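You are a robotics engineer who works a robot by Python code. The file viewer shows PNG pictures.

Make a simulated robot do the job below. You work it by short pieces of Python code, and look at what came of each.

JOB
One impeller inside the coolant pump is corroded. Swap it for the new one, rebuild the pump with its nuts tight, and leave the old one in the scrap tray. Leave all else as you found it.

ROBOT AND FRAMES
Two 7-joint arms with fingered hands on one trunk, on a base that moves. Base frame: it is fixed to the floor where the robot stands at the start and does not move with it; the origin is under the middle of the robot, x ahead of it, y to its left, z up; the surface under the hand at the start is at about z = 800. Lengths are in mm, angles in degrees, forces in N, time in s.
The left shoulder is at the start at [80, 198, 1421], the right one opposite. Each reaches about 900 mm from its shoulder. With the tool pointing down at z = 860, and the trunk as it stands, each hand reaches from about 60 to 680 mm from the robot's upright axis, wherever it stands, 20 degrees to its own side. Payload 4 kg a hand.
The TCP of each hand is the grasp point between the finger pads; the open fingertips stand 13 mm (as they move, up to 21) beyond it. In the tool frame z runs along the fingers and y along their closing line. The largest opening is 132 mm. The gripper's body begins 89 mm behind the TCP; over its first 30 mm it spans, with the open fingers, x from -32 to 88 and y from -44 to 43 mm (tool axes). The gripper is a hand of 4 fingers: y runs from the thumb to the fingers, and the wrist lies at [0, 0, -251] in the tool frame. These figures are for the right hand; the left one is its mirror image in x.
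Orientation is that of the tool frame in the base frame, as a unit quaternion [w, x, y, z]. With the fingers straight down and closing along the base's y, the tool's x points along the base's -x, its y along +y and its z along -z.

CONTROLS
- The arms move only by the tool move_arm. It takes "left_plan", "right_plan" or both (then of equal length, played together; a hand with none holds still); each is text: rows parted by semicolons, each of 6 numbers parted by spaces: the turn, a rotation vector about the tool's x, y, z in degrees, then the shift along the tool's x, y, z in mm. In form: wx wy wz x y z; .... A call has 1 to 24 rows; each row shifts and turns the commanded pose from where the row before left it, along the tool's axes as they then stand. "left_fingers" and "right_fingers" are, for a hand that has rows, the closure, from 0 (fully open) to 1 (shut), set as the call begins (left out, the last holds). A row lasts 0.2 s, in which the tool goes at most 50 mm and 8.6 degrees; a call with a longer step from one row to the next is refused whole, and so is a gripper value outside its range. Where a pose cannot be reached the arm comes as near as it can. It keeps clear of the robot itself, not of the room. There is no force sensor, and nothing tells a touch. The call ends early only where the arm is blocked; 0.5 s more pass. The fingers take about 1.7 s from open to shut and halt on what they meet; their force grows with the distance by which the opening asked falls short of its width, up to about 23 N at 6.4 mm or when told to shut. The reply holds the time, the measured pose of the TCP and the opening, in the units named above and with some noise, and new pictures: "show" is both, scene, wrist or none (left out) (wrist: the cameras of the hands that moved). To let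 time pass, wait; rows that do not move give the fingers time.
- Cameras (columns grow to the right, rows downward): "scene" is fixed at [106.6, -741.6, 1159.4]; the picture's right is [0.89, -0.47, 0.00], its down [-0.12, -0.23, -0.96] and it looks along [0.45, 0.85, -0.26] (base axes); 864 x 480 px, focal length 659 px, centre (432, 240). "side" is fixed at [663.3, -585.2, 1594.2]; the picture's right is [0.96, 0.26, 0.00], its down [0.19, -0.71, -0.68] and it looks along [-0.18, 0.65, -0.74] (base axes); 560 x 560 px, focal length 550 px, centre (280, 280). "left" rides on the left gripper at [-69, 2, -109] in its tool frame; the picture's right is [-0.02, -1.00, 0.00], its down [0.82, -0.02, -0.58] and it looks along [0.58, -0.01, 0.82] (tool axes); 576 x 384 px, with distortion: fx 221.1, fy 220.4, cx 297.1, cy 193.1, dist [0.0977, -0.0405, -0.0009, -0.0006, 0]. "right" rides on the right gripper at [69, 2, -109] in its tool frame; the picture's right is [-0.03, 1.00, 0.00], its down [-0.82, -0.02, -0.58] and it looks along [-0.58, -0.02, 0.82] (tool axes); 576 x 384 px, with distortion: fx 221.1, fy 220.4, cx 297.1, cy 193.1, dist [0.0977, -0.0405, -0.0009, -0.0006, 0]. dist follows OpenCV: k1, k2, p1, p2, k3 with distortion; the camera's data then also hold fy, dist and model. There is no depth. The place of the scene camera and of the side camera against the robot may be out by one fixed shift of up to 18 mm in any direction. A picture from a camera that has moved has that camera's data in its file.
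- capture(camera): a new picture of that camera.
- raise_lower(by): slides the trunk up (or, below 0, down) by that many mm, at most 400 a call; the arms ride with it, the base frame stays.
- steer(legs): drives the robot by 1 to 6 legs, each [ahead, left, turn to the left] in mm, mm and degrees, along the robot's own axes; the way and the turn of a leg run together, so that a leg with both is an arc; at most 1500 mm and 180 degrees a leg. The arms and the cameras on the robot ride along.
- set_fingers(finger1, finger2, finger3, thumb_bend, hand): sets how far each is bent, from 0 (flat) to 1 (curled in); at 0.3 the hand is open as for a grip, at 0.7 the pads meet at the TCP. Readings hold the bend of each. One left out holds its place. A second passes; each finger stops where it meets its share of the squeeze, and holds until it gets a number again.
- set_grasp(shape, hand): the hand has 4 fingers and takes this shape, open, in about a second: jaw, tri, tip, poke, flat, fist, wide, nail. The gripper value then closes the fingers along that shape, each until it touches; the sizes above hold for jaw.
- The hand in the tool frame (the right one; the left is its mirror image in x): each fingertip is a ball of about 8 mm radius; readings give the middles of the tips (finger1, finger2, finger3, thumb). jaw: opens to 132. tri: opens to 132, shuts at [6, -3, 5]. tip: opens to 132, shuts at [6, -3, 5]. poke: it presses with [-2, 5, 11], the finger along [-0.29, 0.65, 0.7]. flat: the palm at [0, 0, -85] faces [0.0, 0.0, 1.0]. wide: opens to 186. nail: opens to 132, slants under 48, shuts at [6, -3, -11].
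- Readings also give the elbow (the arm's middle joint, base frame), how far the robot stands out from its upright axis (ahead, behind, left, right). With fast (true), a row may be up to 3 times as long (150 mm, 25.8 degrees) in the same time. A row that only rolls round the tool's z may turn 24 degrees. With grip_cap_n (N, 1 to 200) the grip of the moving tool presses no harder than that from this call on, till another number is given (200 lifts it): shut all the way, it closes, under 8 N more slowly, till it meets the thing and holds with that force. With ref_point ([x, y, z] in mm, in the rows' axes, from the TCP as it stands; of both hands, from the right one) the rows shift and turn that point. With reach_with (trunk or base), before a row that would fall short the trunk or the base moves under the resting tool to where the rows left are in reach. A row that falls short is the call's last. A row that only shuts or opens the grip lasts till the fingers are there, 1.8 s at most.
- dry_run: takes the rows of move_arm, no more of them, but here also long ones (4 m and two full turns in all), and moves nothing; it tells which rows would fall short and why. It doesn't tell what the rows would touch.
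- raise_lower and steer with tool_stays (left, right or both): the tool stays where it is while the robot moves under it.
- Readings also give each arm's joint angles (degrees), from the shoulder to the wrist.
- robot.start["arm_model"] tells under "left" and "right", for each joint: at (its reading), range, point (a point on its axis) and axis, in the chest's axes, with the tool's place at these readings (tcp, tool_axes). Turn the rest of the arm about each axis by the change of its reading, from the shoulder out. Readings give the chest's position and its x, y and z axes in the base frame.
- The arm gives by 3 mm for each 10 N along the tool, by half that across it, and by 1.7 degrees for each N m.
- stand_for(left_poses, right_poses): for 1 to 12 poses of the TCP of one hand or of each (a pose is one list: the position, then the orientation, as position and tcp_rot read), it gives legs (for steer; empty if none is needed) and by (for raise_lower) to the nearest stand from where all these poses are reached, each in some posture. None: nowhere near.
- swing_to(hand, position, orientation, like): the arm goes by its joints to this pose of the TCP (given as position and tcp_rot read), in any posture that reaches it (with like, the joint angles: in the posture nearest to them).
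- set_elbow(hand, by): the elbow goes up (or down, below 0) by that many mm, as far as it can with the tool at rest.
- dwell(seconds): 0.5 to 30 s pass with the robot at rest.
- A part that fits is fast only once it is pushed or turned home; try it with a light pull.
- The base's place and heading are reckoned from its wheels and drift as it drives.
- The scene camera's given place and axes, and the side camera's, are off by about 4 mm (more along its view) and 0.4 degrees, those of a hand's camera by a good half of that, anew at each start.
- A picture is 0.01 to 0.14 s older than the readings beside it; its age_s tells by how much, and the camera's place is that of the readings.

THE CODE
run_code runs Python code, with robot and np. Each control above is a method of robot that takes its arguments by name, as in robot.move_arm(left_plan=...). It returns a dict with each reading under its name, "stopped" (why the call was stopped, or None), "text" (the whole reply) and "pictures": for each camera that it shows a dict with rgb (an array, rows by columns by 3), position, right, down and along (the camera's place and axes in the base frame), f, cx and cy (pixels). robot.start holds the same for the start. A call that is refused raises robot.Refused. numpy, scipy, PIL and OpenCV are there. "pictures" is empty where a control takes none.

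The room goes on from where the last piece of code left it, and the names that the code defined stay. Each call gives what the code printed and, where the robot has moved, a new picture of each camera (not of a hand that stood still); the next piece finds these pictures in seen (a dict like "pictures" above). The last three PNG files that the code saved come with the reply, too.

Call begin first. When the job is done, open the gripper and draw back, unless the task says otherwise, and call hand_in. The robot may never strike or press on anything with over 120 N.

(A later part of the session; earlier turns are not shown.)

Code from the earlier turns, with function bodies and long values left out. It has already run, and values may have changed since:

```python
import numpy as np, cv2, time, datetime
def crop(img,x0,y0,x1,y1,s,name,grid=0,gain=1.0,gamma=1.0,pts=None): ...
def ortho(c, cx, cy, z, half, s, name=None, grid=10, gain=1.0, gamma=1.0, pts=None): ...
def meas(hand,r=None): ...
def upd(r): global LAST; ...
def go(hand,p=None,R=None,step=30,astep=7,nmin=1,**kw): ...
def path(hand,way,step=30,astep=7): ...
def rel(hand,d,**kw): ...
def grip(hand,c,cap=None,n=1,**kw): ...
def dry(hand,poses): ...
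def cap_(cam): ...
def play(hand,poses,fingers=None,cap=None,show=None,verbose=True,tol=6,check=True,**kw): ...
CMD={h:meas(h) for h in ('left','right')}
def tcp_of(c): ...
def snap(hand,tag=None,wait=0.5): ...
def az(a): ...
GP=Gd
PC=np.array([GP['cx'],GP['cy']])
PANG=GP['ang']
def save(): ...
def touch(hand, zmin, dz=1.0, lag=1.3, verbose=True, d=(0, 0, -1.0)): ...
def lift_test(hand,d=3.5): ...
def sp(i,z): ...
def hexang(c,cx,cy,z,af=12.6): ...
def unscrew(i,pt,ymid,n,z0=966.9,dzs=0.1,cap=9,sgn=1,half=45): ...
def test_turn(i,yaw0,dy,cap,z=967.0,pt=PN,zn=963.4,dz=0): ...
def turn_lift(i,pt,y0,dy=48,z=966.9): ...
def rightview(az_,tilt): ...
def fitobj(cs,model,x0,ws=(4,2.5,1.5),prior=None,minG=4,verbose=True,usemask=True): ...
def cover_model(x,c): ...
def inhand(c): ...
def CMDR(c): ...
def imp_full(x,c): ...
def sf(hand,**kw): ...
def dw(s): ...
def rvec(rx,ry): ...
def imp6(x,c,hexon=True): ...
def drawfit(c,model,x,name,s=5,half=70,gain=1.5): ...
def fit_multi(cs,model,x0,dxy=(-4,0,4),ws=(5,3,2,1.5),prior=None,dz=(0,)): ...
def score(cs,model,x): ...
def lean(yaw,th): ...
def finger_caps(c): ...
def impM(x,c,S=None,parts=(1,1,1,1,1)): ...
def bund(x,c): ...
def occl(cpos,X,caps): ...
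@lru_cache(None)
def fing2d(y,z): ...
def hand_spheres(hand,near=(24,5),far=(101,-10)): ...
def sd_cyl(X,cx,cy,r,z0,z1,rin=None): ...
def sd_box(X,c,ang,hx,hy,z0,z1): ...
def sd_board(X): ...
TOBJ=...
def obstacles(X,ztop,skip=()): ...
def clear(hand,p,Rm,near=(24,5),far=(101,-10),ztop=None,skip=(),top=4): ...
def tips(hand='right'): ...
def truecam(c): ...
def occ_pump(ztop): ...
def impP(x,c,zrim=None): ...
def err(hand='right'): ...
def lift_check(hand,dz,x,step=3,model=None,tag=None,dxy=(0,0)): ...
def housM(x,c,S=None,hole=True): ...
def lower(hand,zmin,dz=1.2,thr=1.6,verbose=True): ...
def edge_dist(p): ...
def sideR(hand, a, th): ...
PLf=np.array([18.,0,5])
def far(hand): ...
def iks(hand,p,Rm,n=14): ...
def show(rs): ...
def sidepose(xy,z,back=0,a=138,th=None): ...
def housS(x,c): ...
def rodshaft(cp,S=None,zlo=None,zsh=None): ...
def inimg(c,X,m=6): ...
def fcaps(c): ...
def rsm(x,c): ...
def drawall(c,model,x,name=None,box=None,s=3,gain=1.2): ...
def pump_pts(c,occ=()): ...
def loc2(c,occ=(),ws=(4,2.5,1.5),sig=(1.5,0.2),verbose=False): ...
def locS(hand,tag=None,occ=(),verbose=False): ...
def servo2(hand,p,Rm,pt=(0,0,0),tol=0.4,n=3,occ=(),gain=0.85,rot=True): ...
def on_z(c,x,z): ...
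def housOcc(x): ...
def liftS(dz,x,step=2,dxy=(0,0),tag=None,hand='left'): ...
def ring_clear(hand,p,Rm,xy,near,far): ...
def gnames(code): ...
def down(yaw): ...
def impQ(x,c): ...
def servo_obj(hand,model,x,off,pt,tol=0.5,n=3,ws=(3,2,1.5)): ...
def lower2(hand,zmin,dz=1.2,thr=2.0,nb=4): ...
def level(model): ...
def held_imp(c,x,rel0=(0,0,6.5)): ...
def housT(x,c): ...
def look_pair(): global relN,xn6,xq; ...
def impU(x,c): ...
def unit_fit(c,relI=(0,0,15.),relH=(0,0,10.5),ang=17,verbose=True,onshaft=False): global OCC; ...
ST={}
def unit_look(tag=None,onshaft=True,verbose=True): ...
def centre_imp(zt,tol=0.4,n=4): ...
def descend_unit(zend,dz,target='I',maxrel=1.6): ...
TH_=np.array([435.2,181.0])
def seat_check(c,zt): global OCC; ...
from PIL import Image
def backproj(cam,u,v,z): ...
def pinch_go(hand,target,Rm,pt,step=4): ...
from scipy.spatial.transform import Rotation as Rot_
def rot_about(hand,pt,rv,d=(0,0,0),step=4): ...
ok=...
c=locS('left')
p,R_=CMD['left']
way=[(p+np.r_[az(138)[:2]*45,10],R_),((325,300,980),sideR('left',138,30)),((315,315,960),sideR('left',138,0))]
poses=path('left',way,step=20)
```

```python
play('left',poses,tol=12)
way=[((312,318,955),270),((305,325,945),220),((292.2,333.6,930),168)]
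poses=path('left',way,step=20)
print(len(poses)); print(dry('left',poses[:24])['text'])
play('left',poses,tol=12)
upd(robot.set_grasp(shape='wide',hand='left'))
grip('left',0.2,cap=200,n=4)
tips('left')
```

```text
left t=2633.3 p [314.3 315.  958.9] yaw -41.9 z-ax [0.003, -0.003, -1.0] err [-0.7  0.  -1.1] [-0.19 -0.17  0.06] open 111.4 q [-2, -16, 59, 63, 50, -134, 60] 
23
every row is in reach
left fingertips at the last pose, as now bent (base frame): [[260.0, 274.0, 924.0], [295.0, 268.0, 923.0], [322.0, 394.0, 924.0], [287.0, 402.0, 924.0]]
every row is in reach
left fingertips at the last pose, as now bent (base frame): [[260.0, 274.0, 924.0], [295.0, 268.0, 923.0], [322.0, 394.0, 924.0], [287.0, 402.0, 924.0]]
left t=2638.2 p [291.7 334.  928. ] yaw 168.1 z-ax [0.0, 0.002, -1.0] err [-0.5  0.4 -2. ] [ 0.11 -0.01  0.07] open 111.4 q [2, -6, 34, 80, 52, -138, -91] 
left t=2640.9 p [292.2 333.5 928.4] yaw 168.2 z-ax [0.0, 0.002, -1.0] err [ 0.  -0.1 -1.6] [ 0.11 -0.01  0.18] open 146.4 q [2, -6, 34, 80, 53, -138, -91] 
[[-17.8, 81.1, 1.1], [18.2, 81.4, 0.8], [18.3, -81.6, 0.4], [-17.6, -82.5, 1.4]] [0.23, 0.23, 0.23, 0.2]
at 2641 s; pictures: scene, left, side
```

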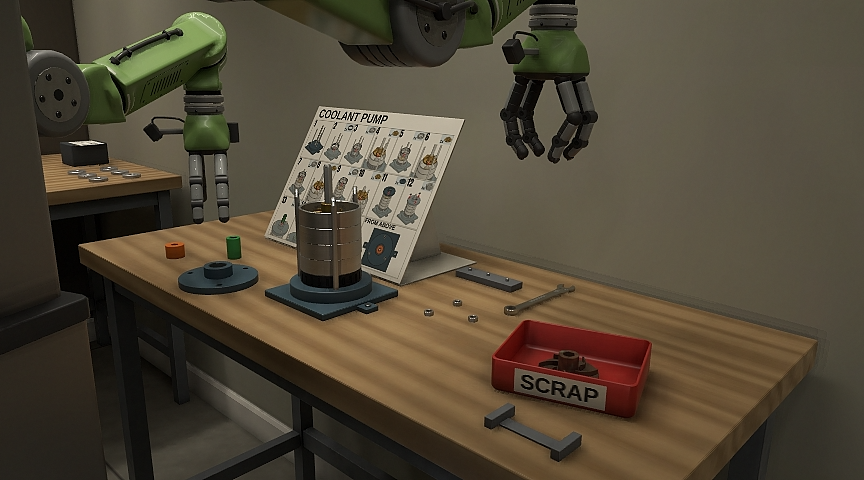

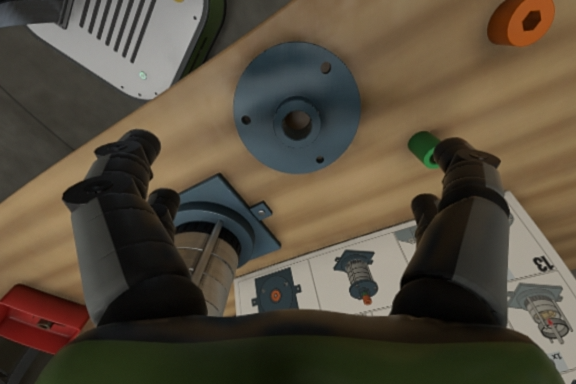

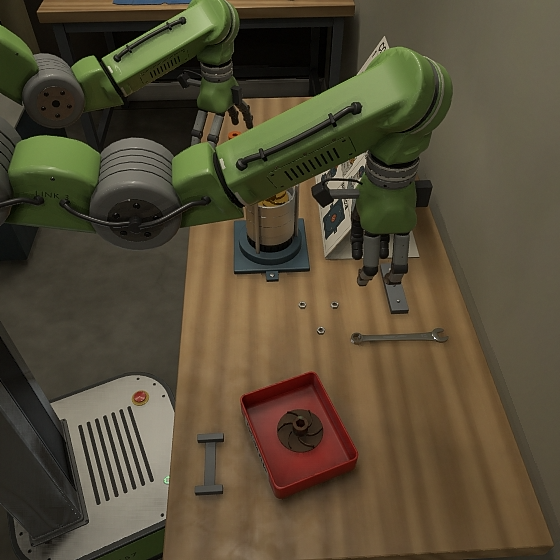

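```python
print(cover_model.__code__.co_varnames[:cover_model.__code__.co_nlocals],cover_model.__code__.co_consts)
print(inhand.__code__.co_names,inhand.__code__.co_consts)
go('left',(292.2,333.6,850),168,step=14); dw(0.6)
OCC=[]
c=snap('left')
try:
    x=fitobj([c],cover_model,[292.2,333.6,811.6,20,0,0],ws=(5,3,2,1.5)); print(x)
except Exception as e:
    print('err',e)
    x=fitobj([c],cover_model,[292.2,333.6,811.6,20,0],ws=(5,3,2,1.5)); print(x)
drawall(c,cover_model,x,'a.png',s=2)
```

```text
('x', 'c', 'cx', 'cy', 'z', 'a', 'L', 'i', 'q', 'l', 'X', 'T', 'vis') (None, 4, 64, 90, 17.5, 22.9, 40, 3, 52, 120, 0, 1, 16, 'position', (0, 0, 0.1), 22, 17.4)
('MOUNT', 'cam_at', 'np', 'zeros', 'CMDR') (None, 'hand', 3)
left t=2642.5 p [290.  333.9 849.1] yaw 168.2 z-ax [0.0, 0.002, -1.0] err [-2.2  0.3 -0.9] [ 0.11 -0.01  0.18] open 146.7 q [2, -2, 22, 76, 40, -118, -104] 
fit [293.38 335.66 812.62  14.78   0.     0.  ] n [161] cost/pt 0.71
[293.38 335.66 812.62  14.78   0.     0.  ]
at 2644 s; pictures: scene, left, side, a.png
```

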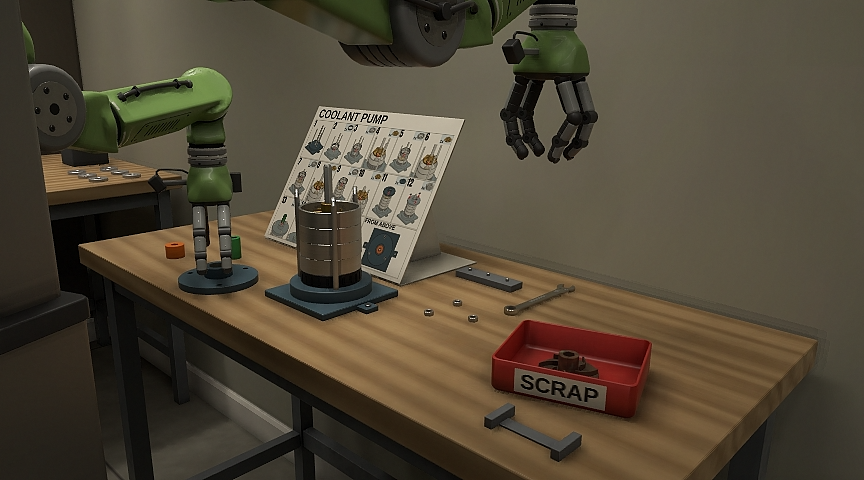

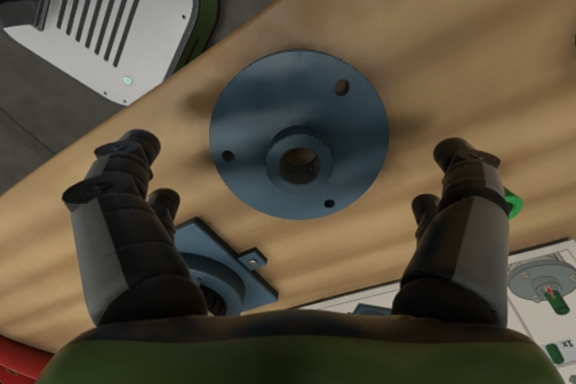

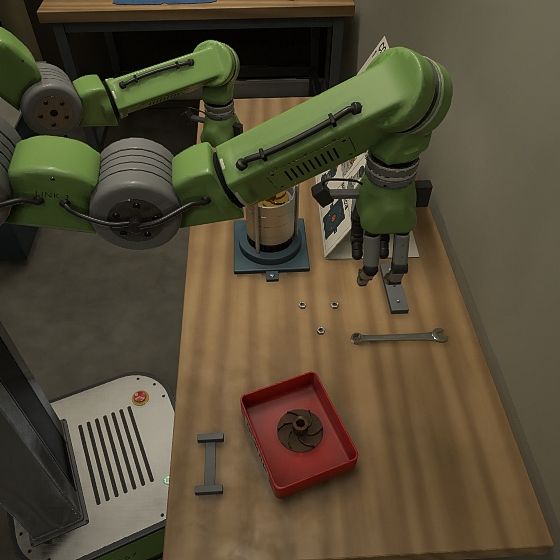

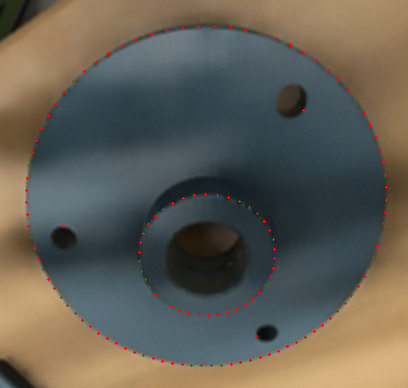

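```python
x=fitobj([c],cover_model,[293,335,812,20,4.6],ws=(5,3,2,1.5)); print(x)
grip('left',0.24,n=3)
xc,c=servo_obj('left',cover_model,x,[0,0,12],np.zeros(3),n=2,tol=0.6)
tips('left')
drawall(c,cover_model,xc,'a.png',s=3)
```

```text
fit [293.38 335.64 812.64  19.95   4.6 ] n [167] cost/pt 0.63
[293.38 335.64 812.64  19.95   4.6 ]
left t=2645.1 p [290.6 334.5 849.3] yaw 168.1 z-ax [0.002, 0.002, -1.0] err [-1.6  0.9 -0.7] [ 0.1  -0.13  0.07] open 139.5 q [2, -2, 22, 76, 40, -118, -104] 
  obj [293.4 335.6 812.6  20.    4.6] e [  2.76   1.15 -24.68]
  obj [291.1 334.7 812.8  20.    4.7] e [-1.02 -0.21 -1.17]
  obj [292.  334.7 813.4  20.    4.7] e [-0.61 -0.3   0.49]
[[-18.0, 78.4, 1.5], [17.7, 79.1, 1.5], [17.7, -77.6, 2.6], [-17.9, -77.5, 3.2]] [0.26, 0.26, 0.26, 0.22]
at 2648 s; pictures: scene, left, side, a.png
```

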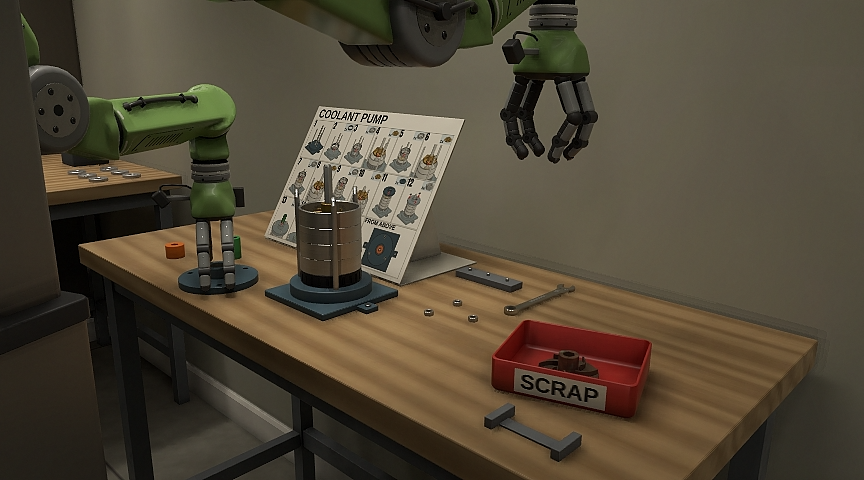

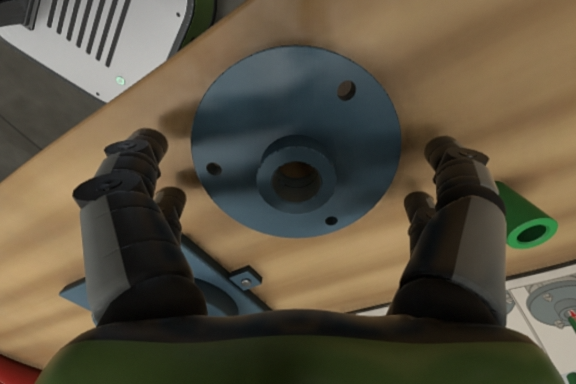

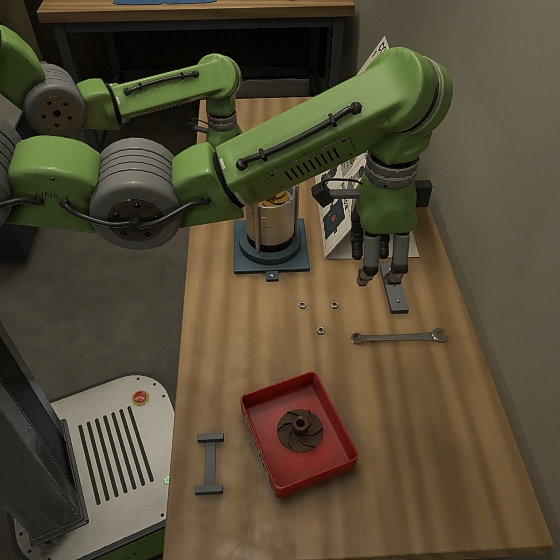

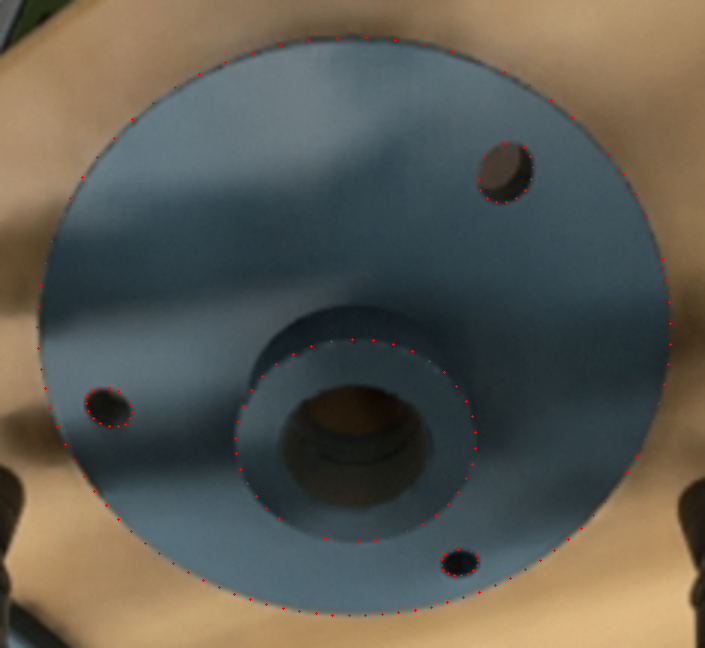

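```python
rel('left',[-0.4,-0.2,-(meas('left')[0][2]-815)],step=4); dw(0.5)
print(touch('left',808.0,dz=1.0,lag=1.6))
print(meas('left')[0],CMD['left'][0])
c=snap('left'); x=fitobj([c],cover_model,xc,ws=(3,2,1.5)); print(x[:3]-tcp_of(c)[0])
```

```text
left t=2649.3 p [292.9 334.5 814.7] yaw 168.1 z-ax [0.002, -0.0, -1.0] err [-0.79  0.13  0.28] [-0.01 -0.11  0.07] open 140.1 q [2, 0, 18, 72, 35, -109, -108] 
touch [(813.4, 812.7), (812.4, 812.9), (811.4, 811.7), (810.4, 811.2), (809.4, 809.3), (808.4, 809.0), (807.4, 809.8)]
(True, np.float64(2.3999999999999773))
[292.2 334.3 809.8] [293.69 334.37 807.42]
fit [292.18 334.07 812.77  20.06   4.67] n [171] cost/pt 0.77
[-0.02 -0.23  2.87]
at 2654 s; pictures: scene, left, side
```

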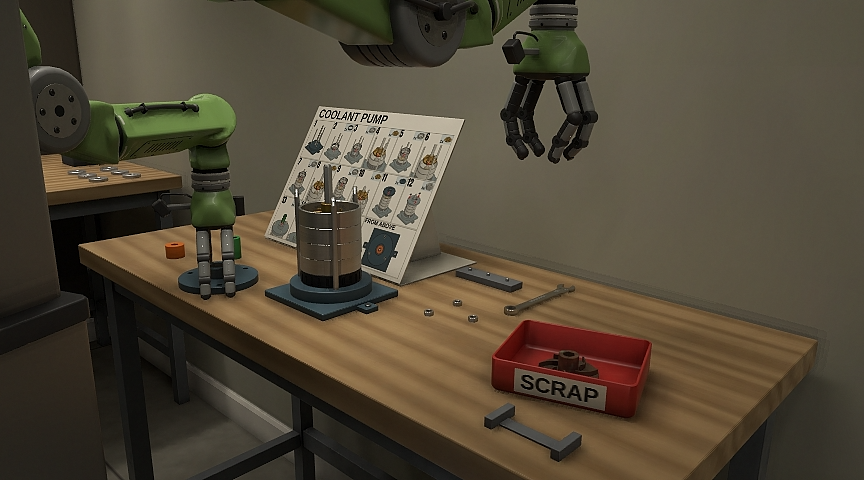

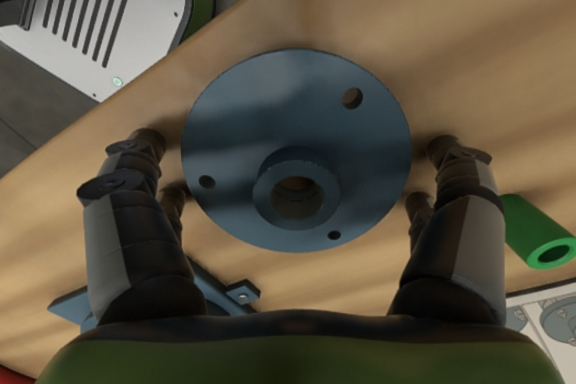

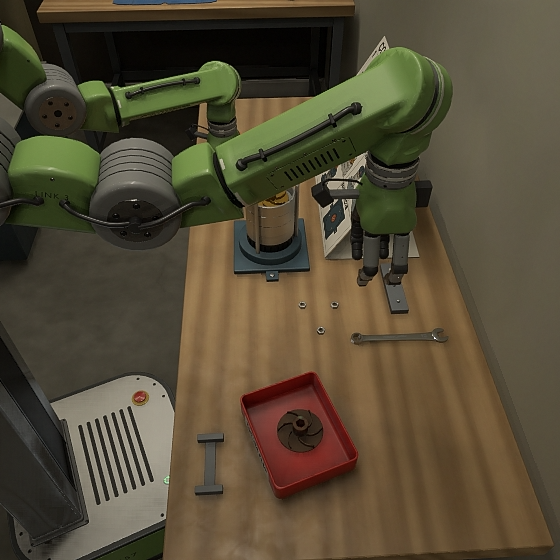

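```python
out=cover_model(xc,c); print(type(out),len(out),[type(o) for o in out][:3])
try: print([np.shape(o) for o in out])
except Exception as e: print(e)
rel('left',[0,0,1.0],verbose=False)
grip('left',1.0,cap=200,n=10); dw(2.0); tips('left'); print(meas('left')[0])
c=snap('left'); print(fitobj([inhand(c)],cover_model,[0,0,2,20,4.6],ws=(6,4,2.5,1.5)))
rel('left',[0,0,16],step=3); dw(1.0); tips('left')
c=snap('left'); print(fitobj([inhand(c)],cover_model,[0,0,2,20,4.6],ws=(6,4,2.5,1.5)))
dw(3)
c=snap('left'); print(fitobj([inhand(c)],cover_model,[0,0,2,20,4.6],ws=(6,4,2.5,1.5)))
```

```text
<class 'tuple'> 3 [<class 'numpy.ndarray'>, <class 'numpy.ndarray'>, <class 'numpy.ndarray'>]
[(178, 3), (178, 3), (178,)]
left t=2657.1 p [293.8 335.2 813. ] yaw 167.9 z-ax [0.004, 0.002, -1.0] err [0.11 0.83 4.58] [ 0.09 -0.24 -0.06] open 114.3 q [2, 1, 17, 71, 35, -108, -109] 
[[-17.9, 67.2, 5.1], [17.9, 66.1, 3.9], [17.8, -64.9, 4.0], [-18.8, -64.6, 6.1]] [0.35, 0.35, 0.36, 0.36]
[293.8 335.2 813. ]
fit [-0.91 -0.19 -0.44 20.08  4.64] n [147] cost/pt 0.84
[-0.91 -0.19 -0.44 20.08  4.64]
left t=2661.3 p [293.  334.2 824.8] yaw 167.9 z-ax [0.008, -0.005, -1.0] err [-0.69 -0.17  0.38] [-0.28 -0.43 -0.06] open 113.8 q [2, -1, 20, 73, 37, -112, -107] 
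[[-17.9, 67.2, 5.1], [17.9, 66.1, 3.9], [17.8, -64.9, 4.0], [-18.8, -64.6, 6.1]] [0.35, 0.36, 0.35, 0.35]
fit [-0.81  0.1  -0.94 20.21  4.62] n [151] cost/pt 0.68
[-0.81  0.1  -0.94 20.21  4.62]
fit [-0.78  0.2  -0.93 20.23  4.62] n [149] cost/pt 0.69
[-0.78  0.2  -0.93 20.23  4.62]
at 2666 s; pictures: scene, left, side
```

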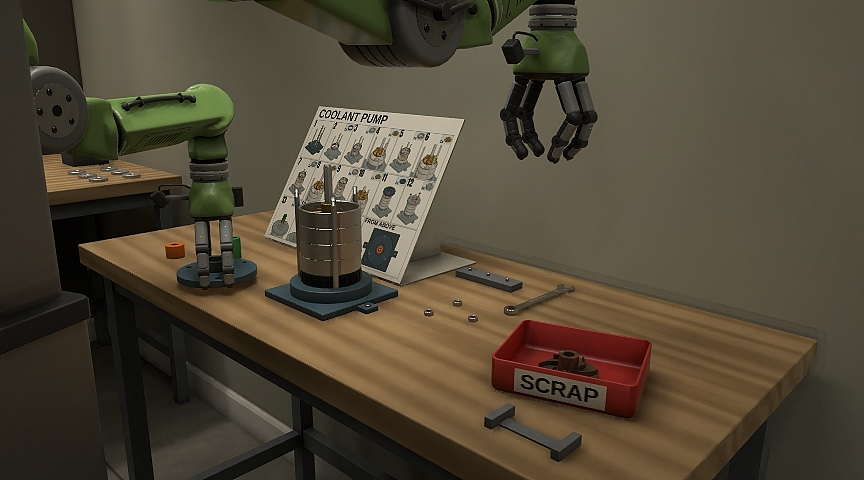

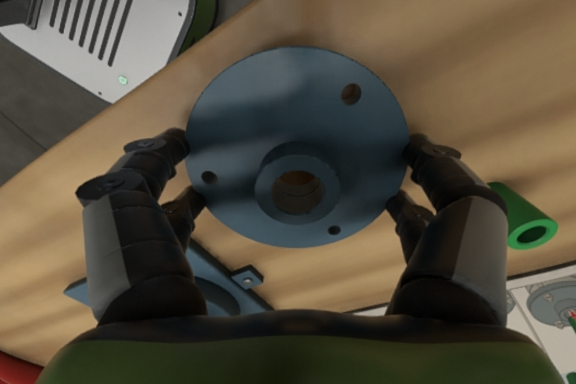

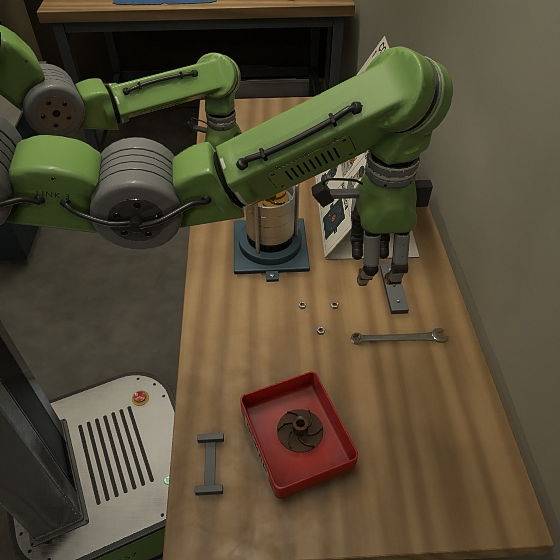

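```python
def coverT(x,c):
    X,T,vis=cover_model([x[0],x[1],x[2],x[3],4.65],c)
    Rr=Rot_.from_rotvec(np.radians([x[4],x[5],0])).as_matrix(); o=np.array(x[:3])
    return (X-o)@Rr.T+o,T@Rr.T,vis
def cover_inhand():
    c=snap('left'); x=fitobj([inhand(c)],coverT,[-0.8,0.2,-0.9,20.2+(np.degrees(np.arctan2(-CMD['left'][1][1,0],-CMD['left'][1][0,0]))%360-168),0,0],ws=(4,2.5,1.5),verbose=False); print('inhand',np.round(x,2)); return x
cover_inhand()
play('left',path('left',[((296,330,900),168)],step=7),tol=12); cover_inhand()
poses=path('left',[((325,305,1000),167),((335,295,1040),165.7)],step=7); print(len(poses),dry('left',poses[:24])['text'][:60])
play('left',poses,tol=12); cover_inhand()
```

```text
inhand [-0.77  0.24 -0.91 20.26 -0.21  0.32]
left t=2669.5 p [293.6 330.4 899.9] yaw 168.1 z-ax [0.005, -0.007, -1.0] err [-2.4  0.4 -0.1] [-0.38 -0.31  0.07] open 113.8 q [1, -6, 31, 79, 48, -130, -96] 
inhand [-0.71  0.34 -1.08 20.27 -0.3   0.28]
every row is in reach
left fingertips at the last pose, as now bent (base frame): [[300.0, 238.0, 1034.0], [335.0, 229.0, 1034.0], [367.0, 355.0, 1034.0], [332.0, 365.0, 1033.0]]
23 every row is in reach
left fingertips at the last pose, as n
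left t=2675.1 p [ 332.9  297.7 1038.2] yaw 165.6 z-ax [-0.001, -0.004, -1.0] err [-2.1  2.7 -1.8] [-0.23  0.03 -0.06] open 113.7 q [-6, -16, 69, 61, 64, -152, -74] 
inhand [-0.7   0.39 -1.35 17.91 -0.16  0.38]
at 2676 s; pictures: scene, left, side
```

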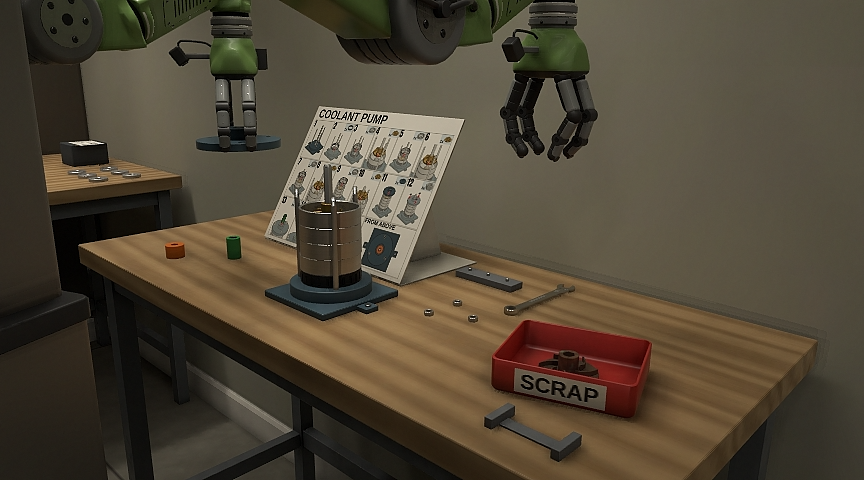

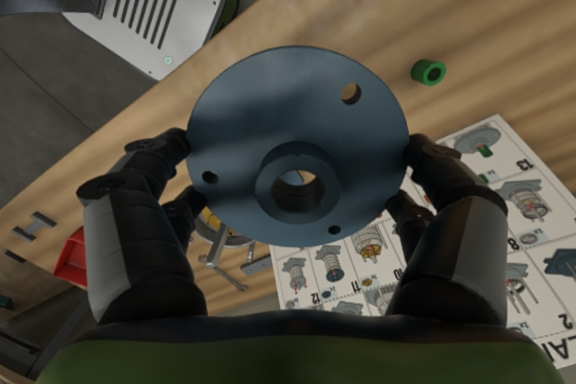

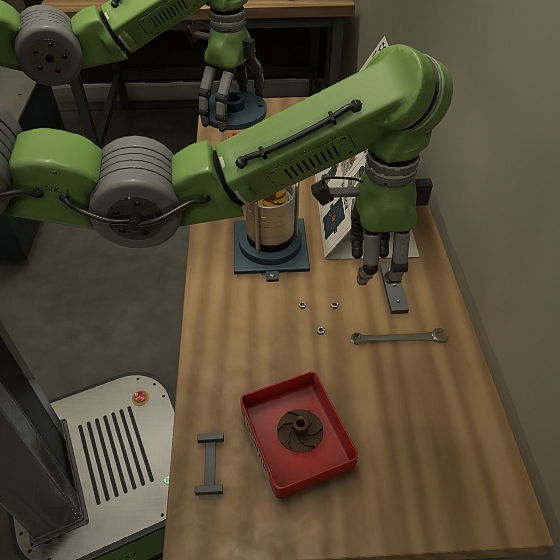

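```python
poses=path('left',[((PC[0]+0.7,PC[1]-0.4,1038),165.7)],step=9); 
play('left',poses,tol=12); dw(0.4)
print(meas('left')[0])
e=np.r_[PC+[0.7,-0.4],0]-meas('left')[0]; e[2]=0
rel('left',e*0.9+[0,0,-44],step=6); xin=cover_inhand()
c=snap('left')
Image.fromarray(np.clip(c['rgb']*1.4,0,255).astype('uint8')).resize((1152,768),Image.BICUBIC).save('a.png')
```

```text
left t=2679.5 p [ 437.2  182.3 1036.7] yaw 165.6 z-ax [-0.0, -0.002, -1.0] err [ 1.24  1.59 -1.3 ] [-0.11  0.01 -0.06] open 113.7 q [-26, -4, 65, 50, 57, -143, -62] 
Traceback (most recent call last):
  File "code193", line 2, in <module>
    play('left',poses,tol=12); dw(0.4)
                               ~~^^^^^
  File "code86", line 3, in dw
    r=robot.dwell(seconds=s); upd(r); return r
Refused: 0.4 is not a number from 0.5 to 30
at 2680 s; pictures: scene, right, left, side
```

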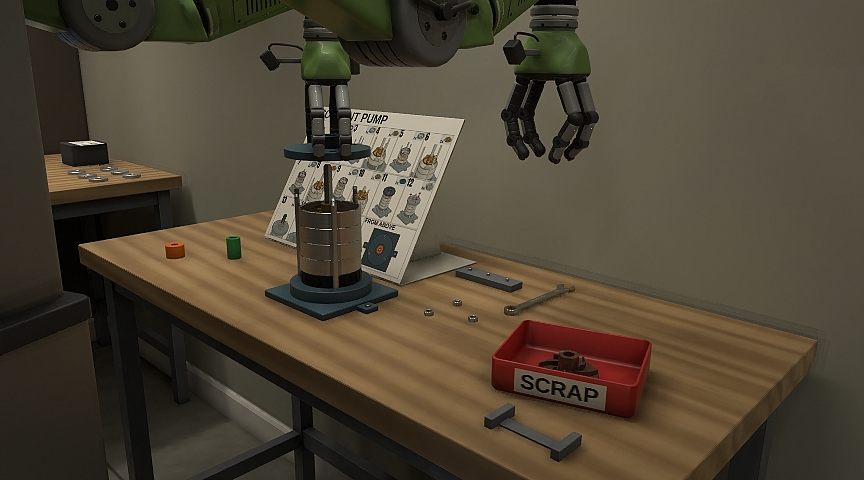

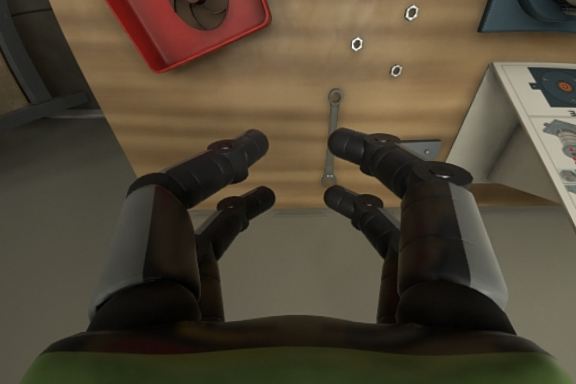

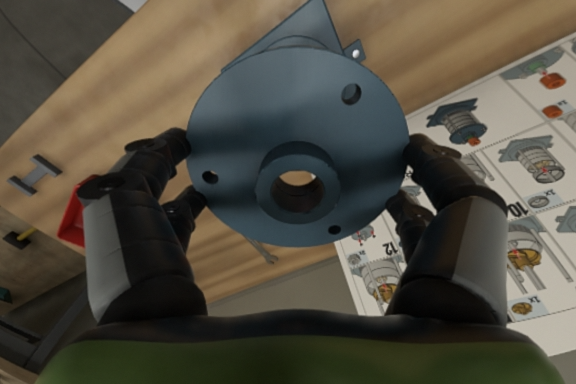

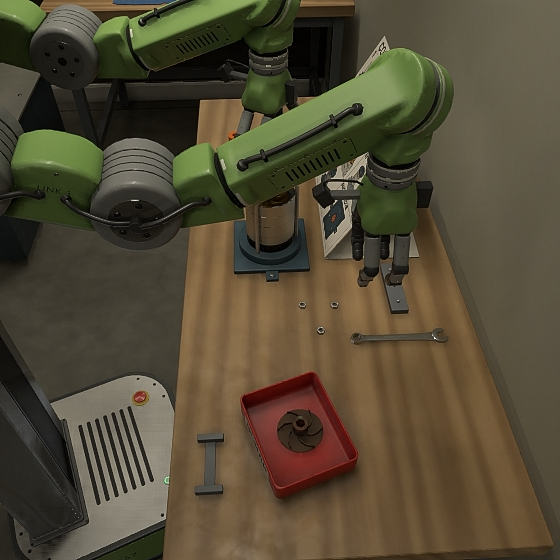

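```python
e=np.r_[PC+[0.7,-0.4],0]-meas('left')[0]; e[2]=0
rel('left',e*0.9+[0,0,-44],step=6); xin=cover_inhand()
c=snap('left')
Image.fromarray(np.clip(c['rgb']*1.4,0,255).astype('uint8')).resize((1152,768),Image.BICUBIC).save('a.png')
print(meas('left'))
sc=cap_('scene')
crop(sc['rgb'],270,140,390,240,8,'b.png',gain=1.5)
```

```text
left t=2681.8 p [434.9 181.5 993.2] yaw 165.6 z-ax [-0.0, -0.002, -1.0] err [ 0.06  2.22 -0.8 ] [-0.11  0.01 -0.06] open 113.7 q [-26, -3, 56, 54, 52, -137, -66] 
inhand [-0.53  0.41 -1.51 17.84  0.05  0.43]
(array([434.9, 181.5, 993.3]), array([[ 0.97, -0.25, -0.  ],
       [-0.25, -0.97, -0.  ],
       [ 0.  ,  0.  , -1.  ]]))
at 2683 s; pictures: scene, left, side, a.png, b.png
```

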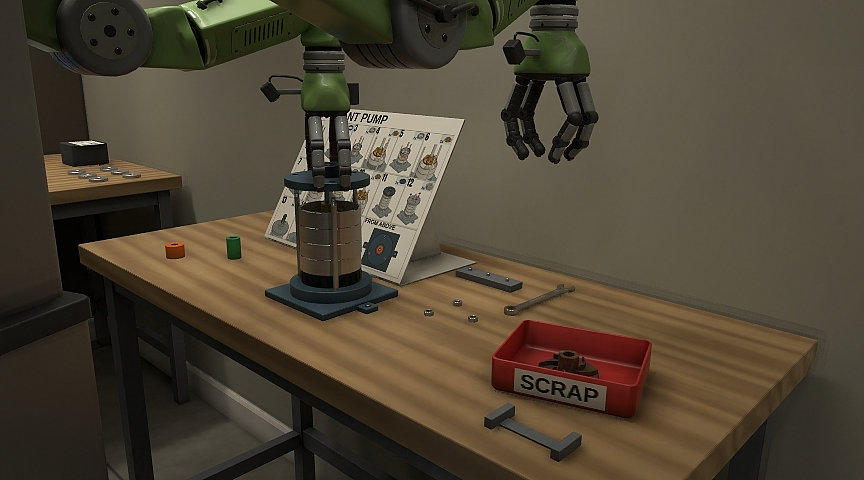

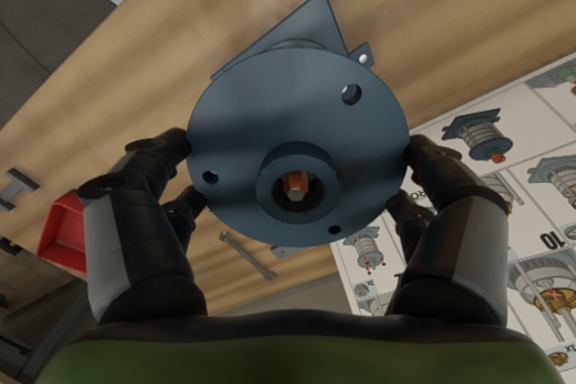

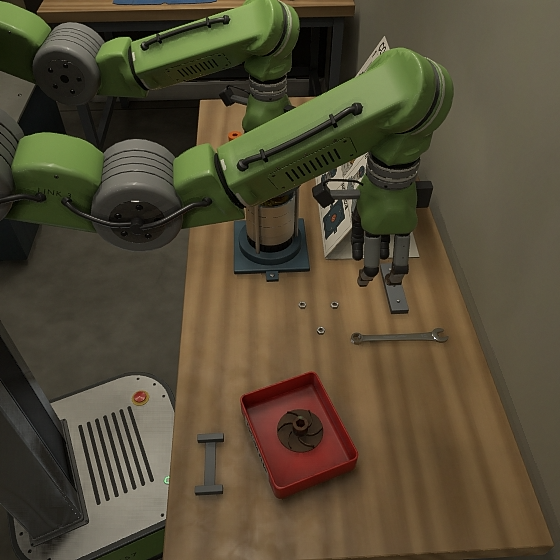

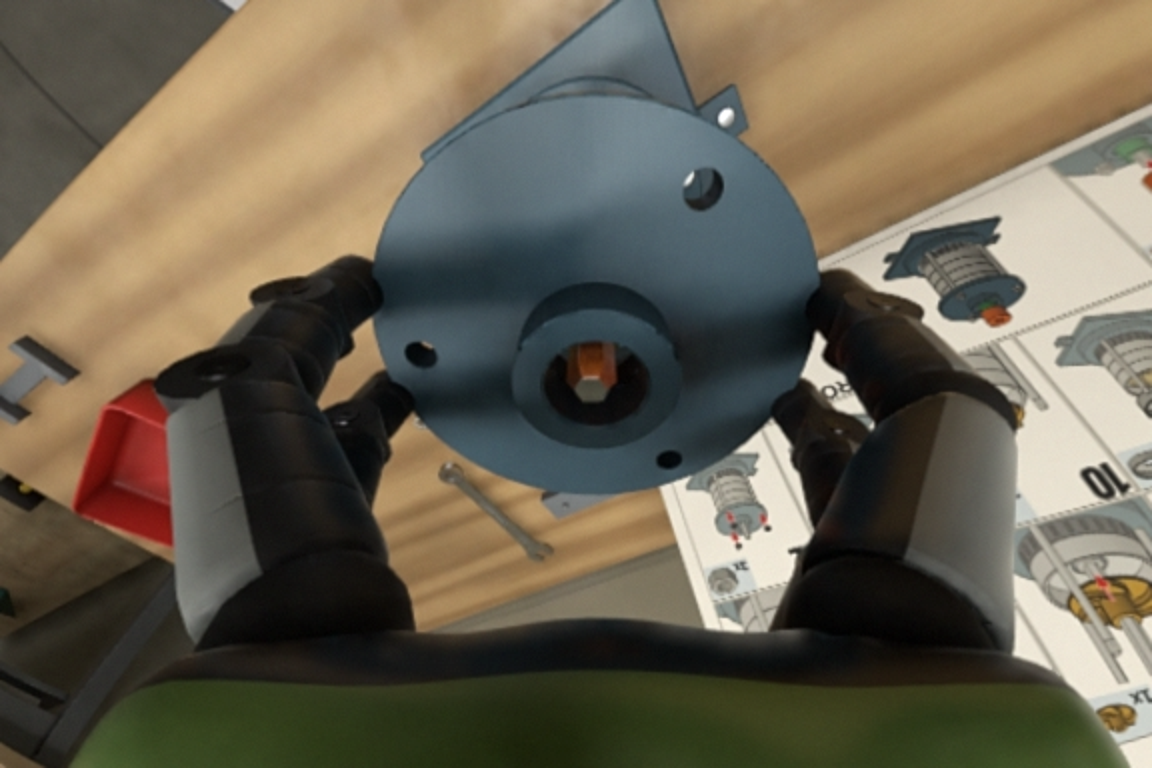

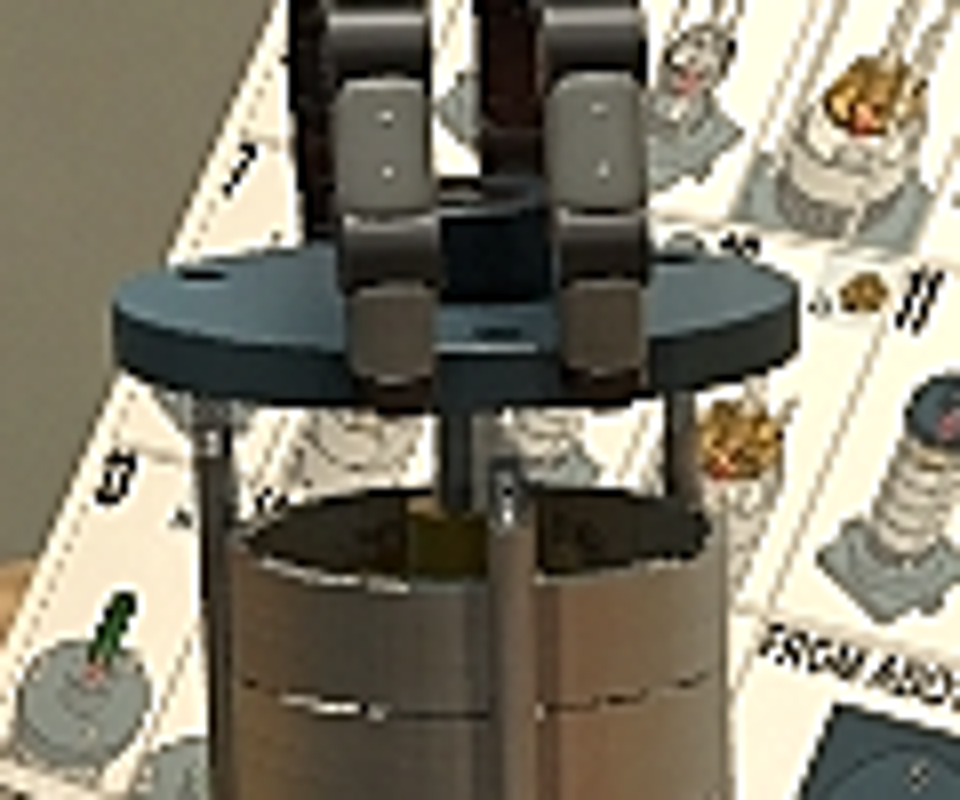

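```python
def tipfit(c,x0):
    def m(x,c):
        X=[];T=[]
        r=7.7/np.sqrt(3)
        for k in range(6):
            a0=np.radians(PANG+60*k);a1=a0+np.radians(60)
            p0=np.array([x[0]+r*np.cos(a0),x[1]+r*np.sin(a0),1009.]);p1=np.array([x[0]+r*np.cos(a1),x[1]+r*np.sin(a1),1009.])
            for t in (0.25,0.5,0.75): X.append(p0+(p1-p0)*t); T.append((p1-p0)/np.linalg.norm(p1-p0))
        X=np.array(X);T=np.array(T); return X,T,np.ones(len(X),bool)
    return fitobj([c],m,x0,ws=(3,2,1.5),verbose=False,usemask=False)
OCC=[]
xw=fitobj([c],coverT,[434.4,181.9,991.8,17.8,0,0],ws=(3,2,1.5)); print(xw)
xt=tipfit(c,list(PC)); print('tip',xt)
ortho(c,PC[0],PC[1],1009,30,14,'a.png',grid=5,gain=2.0,pts=[(xw[0],xw[1]),(xt[0],xt[1])])
```

```text
fit [434.38 181.99 991.8   17.84   0.     0.48] n [144] cost/pt 0.73
[434.38 181.99 991.8   17.84   0.     0.48]
tip [435.93 180.67]
at 2683 s; pictures: a.png
```

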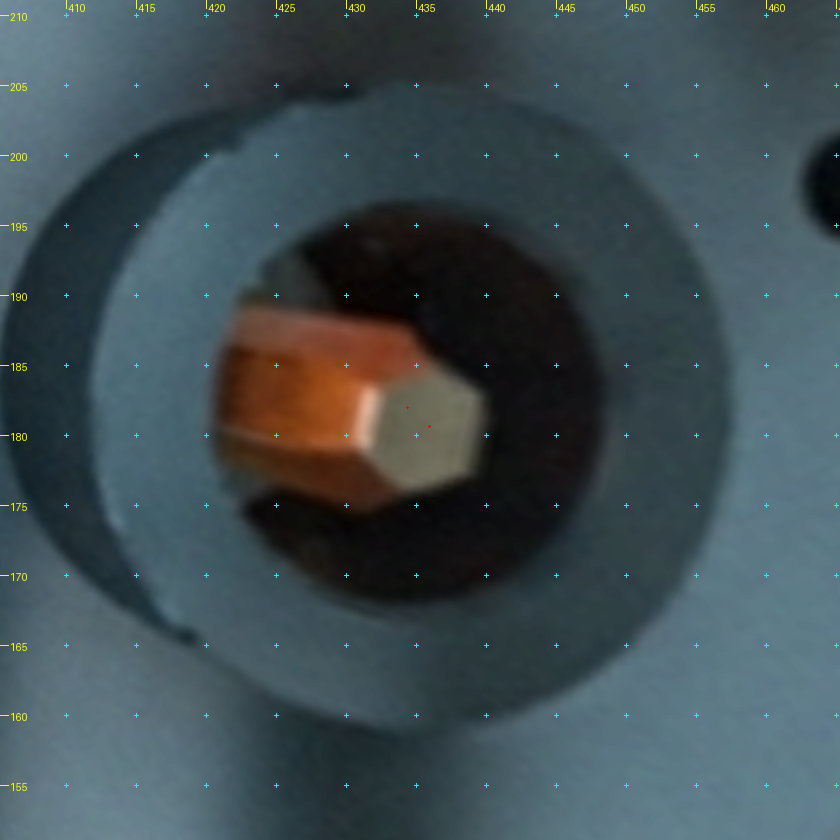

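```python
def cover_look(xt0=None):
    c=snap('left'); p,R_=tcp_of(c)
    xw=fitobj([c],coverT,[*(p+CST['rel']),CST['ang'],0,0],ws=(3,2,1.5),verbose=False)
    xt=tipfit(c,CST['tip']); CST.update(rel=xw[:3]-p,ang=xw[3],c=c,xw=xw,p=p,xt=xt)
    print('tcp',np.round(p,1),'lag',round(p[2]-CMD['left'][0][2],1),'cover',np.round(xw,2),'rel',np.round(xw[:3]-p,2),'tip',np.round(xt,2),'d',np.round(xt-xw[:2],2))
    return xw,xt
CST=dict(rel=np.array([-0.5,0.4,-1.5]),ang=17.85,tip=[435.8,180.8])
rel('left',[1.1,-1.0,-7],step=3,verbose=False); xw,xt=cover_look()
for k in range(3):
    e=0.5*(xt-xw[:2])+0.5*(PC-xw[:2])
    if np.abs(e).max()<0.45: break
    rel('left',[*(e*0.8),0],step=3,verbose=False); xw,xt=cover_look()
Image.fromarray(np.clip(CST['c']['rgb']*1.4,0,255).astype('uint8')[30:270,170:430]).resize((1040,960),Image.BICUBIC).save('a.png')
```

```text
tcp [436.2 181.7 987.1] lag 0.1 cover [435.67 182.23 985.61  17.9   -0.03   0.46] rel [-0.53  0.53 -1.49] tip [437.17 181.02] d [ 1.5  -1.21]
tcp [434.  180.7 987.9] lag 0.9 cover [433.49 181.28 986.42  17.87  -0.09   0.48] rel [-0.51  0.58 -1.48] tip [435.44 180.99] d [ 1.96 -0.28]
tcp [436.2 180.  987. ] lag 0.0 cover [435.69 180.55 985.5   17.9   -0.01   0.51] rel [-0.51  0.55 -1.5 ] tip [435.58 181.1 ] d [-0.1   0.55]
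tcp [435.9 179.3 986.1] lag -0.9 cover [435.38 179.87 984.6   17.88  -0.07   0.45] rel [-0.52  0.57 -1.5 ] tip [434.66 180.55] d [-0.72  0.68]
at 2689 s; pictures: scene, left, side, a.png
```

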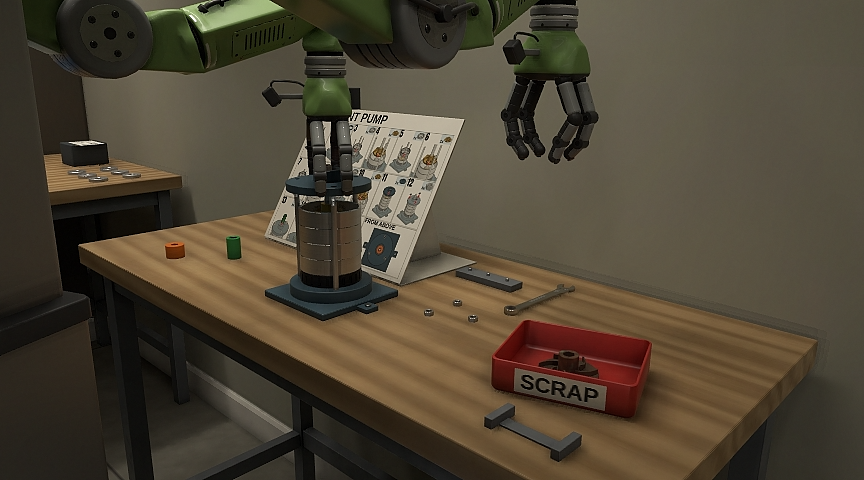

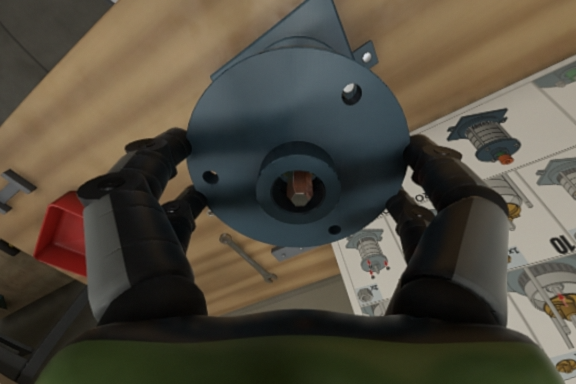

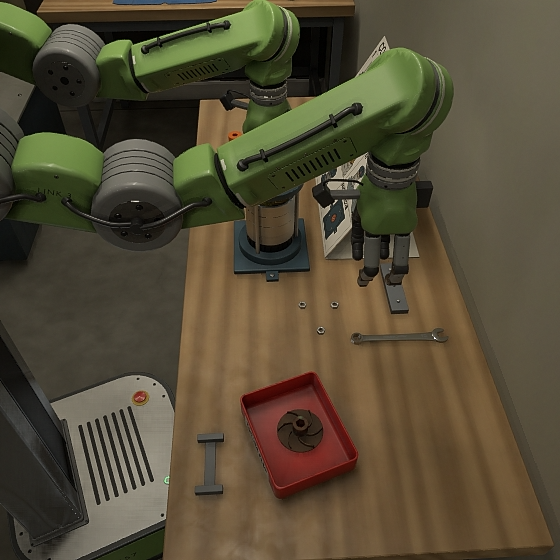

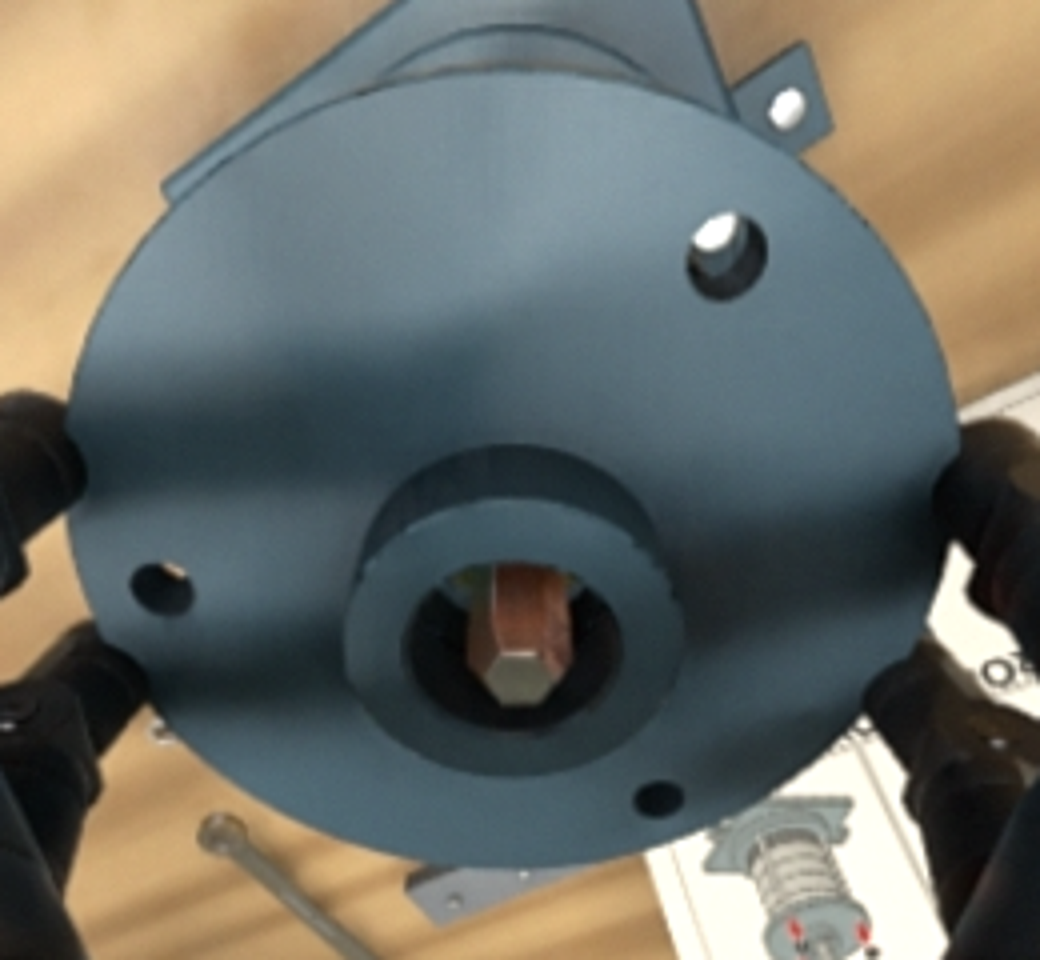

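```python
for k in range(8):
    e=np.clip((0.5*(xt-xw[:2])+0.5*(PC-xw[:2]))*0.6,-0.8,0.8)
    rel('left',[*e,-2.0],step=3,verbose=False); xw,xt=cover_look()
    if CST['p'][2]-CMD['left'][0][2]>3.5 or CST['rel'][2]>0: print('held up'); break
Image.fromarray(np.clip(CST['c']['rgb']*1.4,0,255).astype('uint8')[30:270,170:430]).resize((1040,960),Image.BICUBIC).save('a.png')
```

```text
tcp [436.8 180.2 983.6] lag -1.4 cover [436.17 180.82 982.07  17.98  -0.06   0.48] rel [-0.63  0.62 -1.53] tip [436.04 180.17] d [-0.13 -0.65]
tcp [434.8 180.9 982.5] lag -0.5 cover [434.17 181.5  980.96  17.99  -0.02   0.48] rel [-0.63  0.6  -1.54] tip [435.12 180.55] d [ 0.94 -0.95]
tcp [436.1 181.1 981.3] lag 0.3 cover [435.46 181.66 979.78  17.99  -0.02   0.48] rel [-0.64  0.56 -1.52] tip [435.82 180.77] d [ 0.36 -0.89]
tcp [436.5 178.8 978.5] lag -0.5 cover [435.87 179.38 976.92  17.96   0.01   0.46] rel [-0.63  0.58 -1.58] tip [435.62 179.65] d [-0.25  0.27]
tcp [435.3 178.5 976.8] lag -0.2 cover [434.68 179.05 975.21  17.93   0.01   0.43] rel [-0.62  0.55 -1.59] tip [434.93 179.02] d [ 0.25 -0.03]
tcp [437.4 180.5 973.8] lag -1.2 cover [436.75 181.05 972.18  17.91  -0.01   0.41] rel [-0.65  0.55 -1.62] tip [436.06 180.41] d [-0.69 -0.64]
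tcp [435.6 180.8 972.3] lag -0.7 cover [435.05 181.3  970.65  17.77   0.03   0.42] rel [-0.55  0.5  -1.65] tip [435.32 180.32] d [ 0.27 -0.99]
tcp [435.5 179.2 971.8] lag 0.8 cover [434.96 179.71 970.08  19.84  -0.03   0.45] rel [-0.54  0.51 -1.72] tip [435.94 179.48] d [ 0.97 -0.22]
at 2698 s; pictures: scene, left, side, a.png
```

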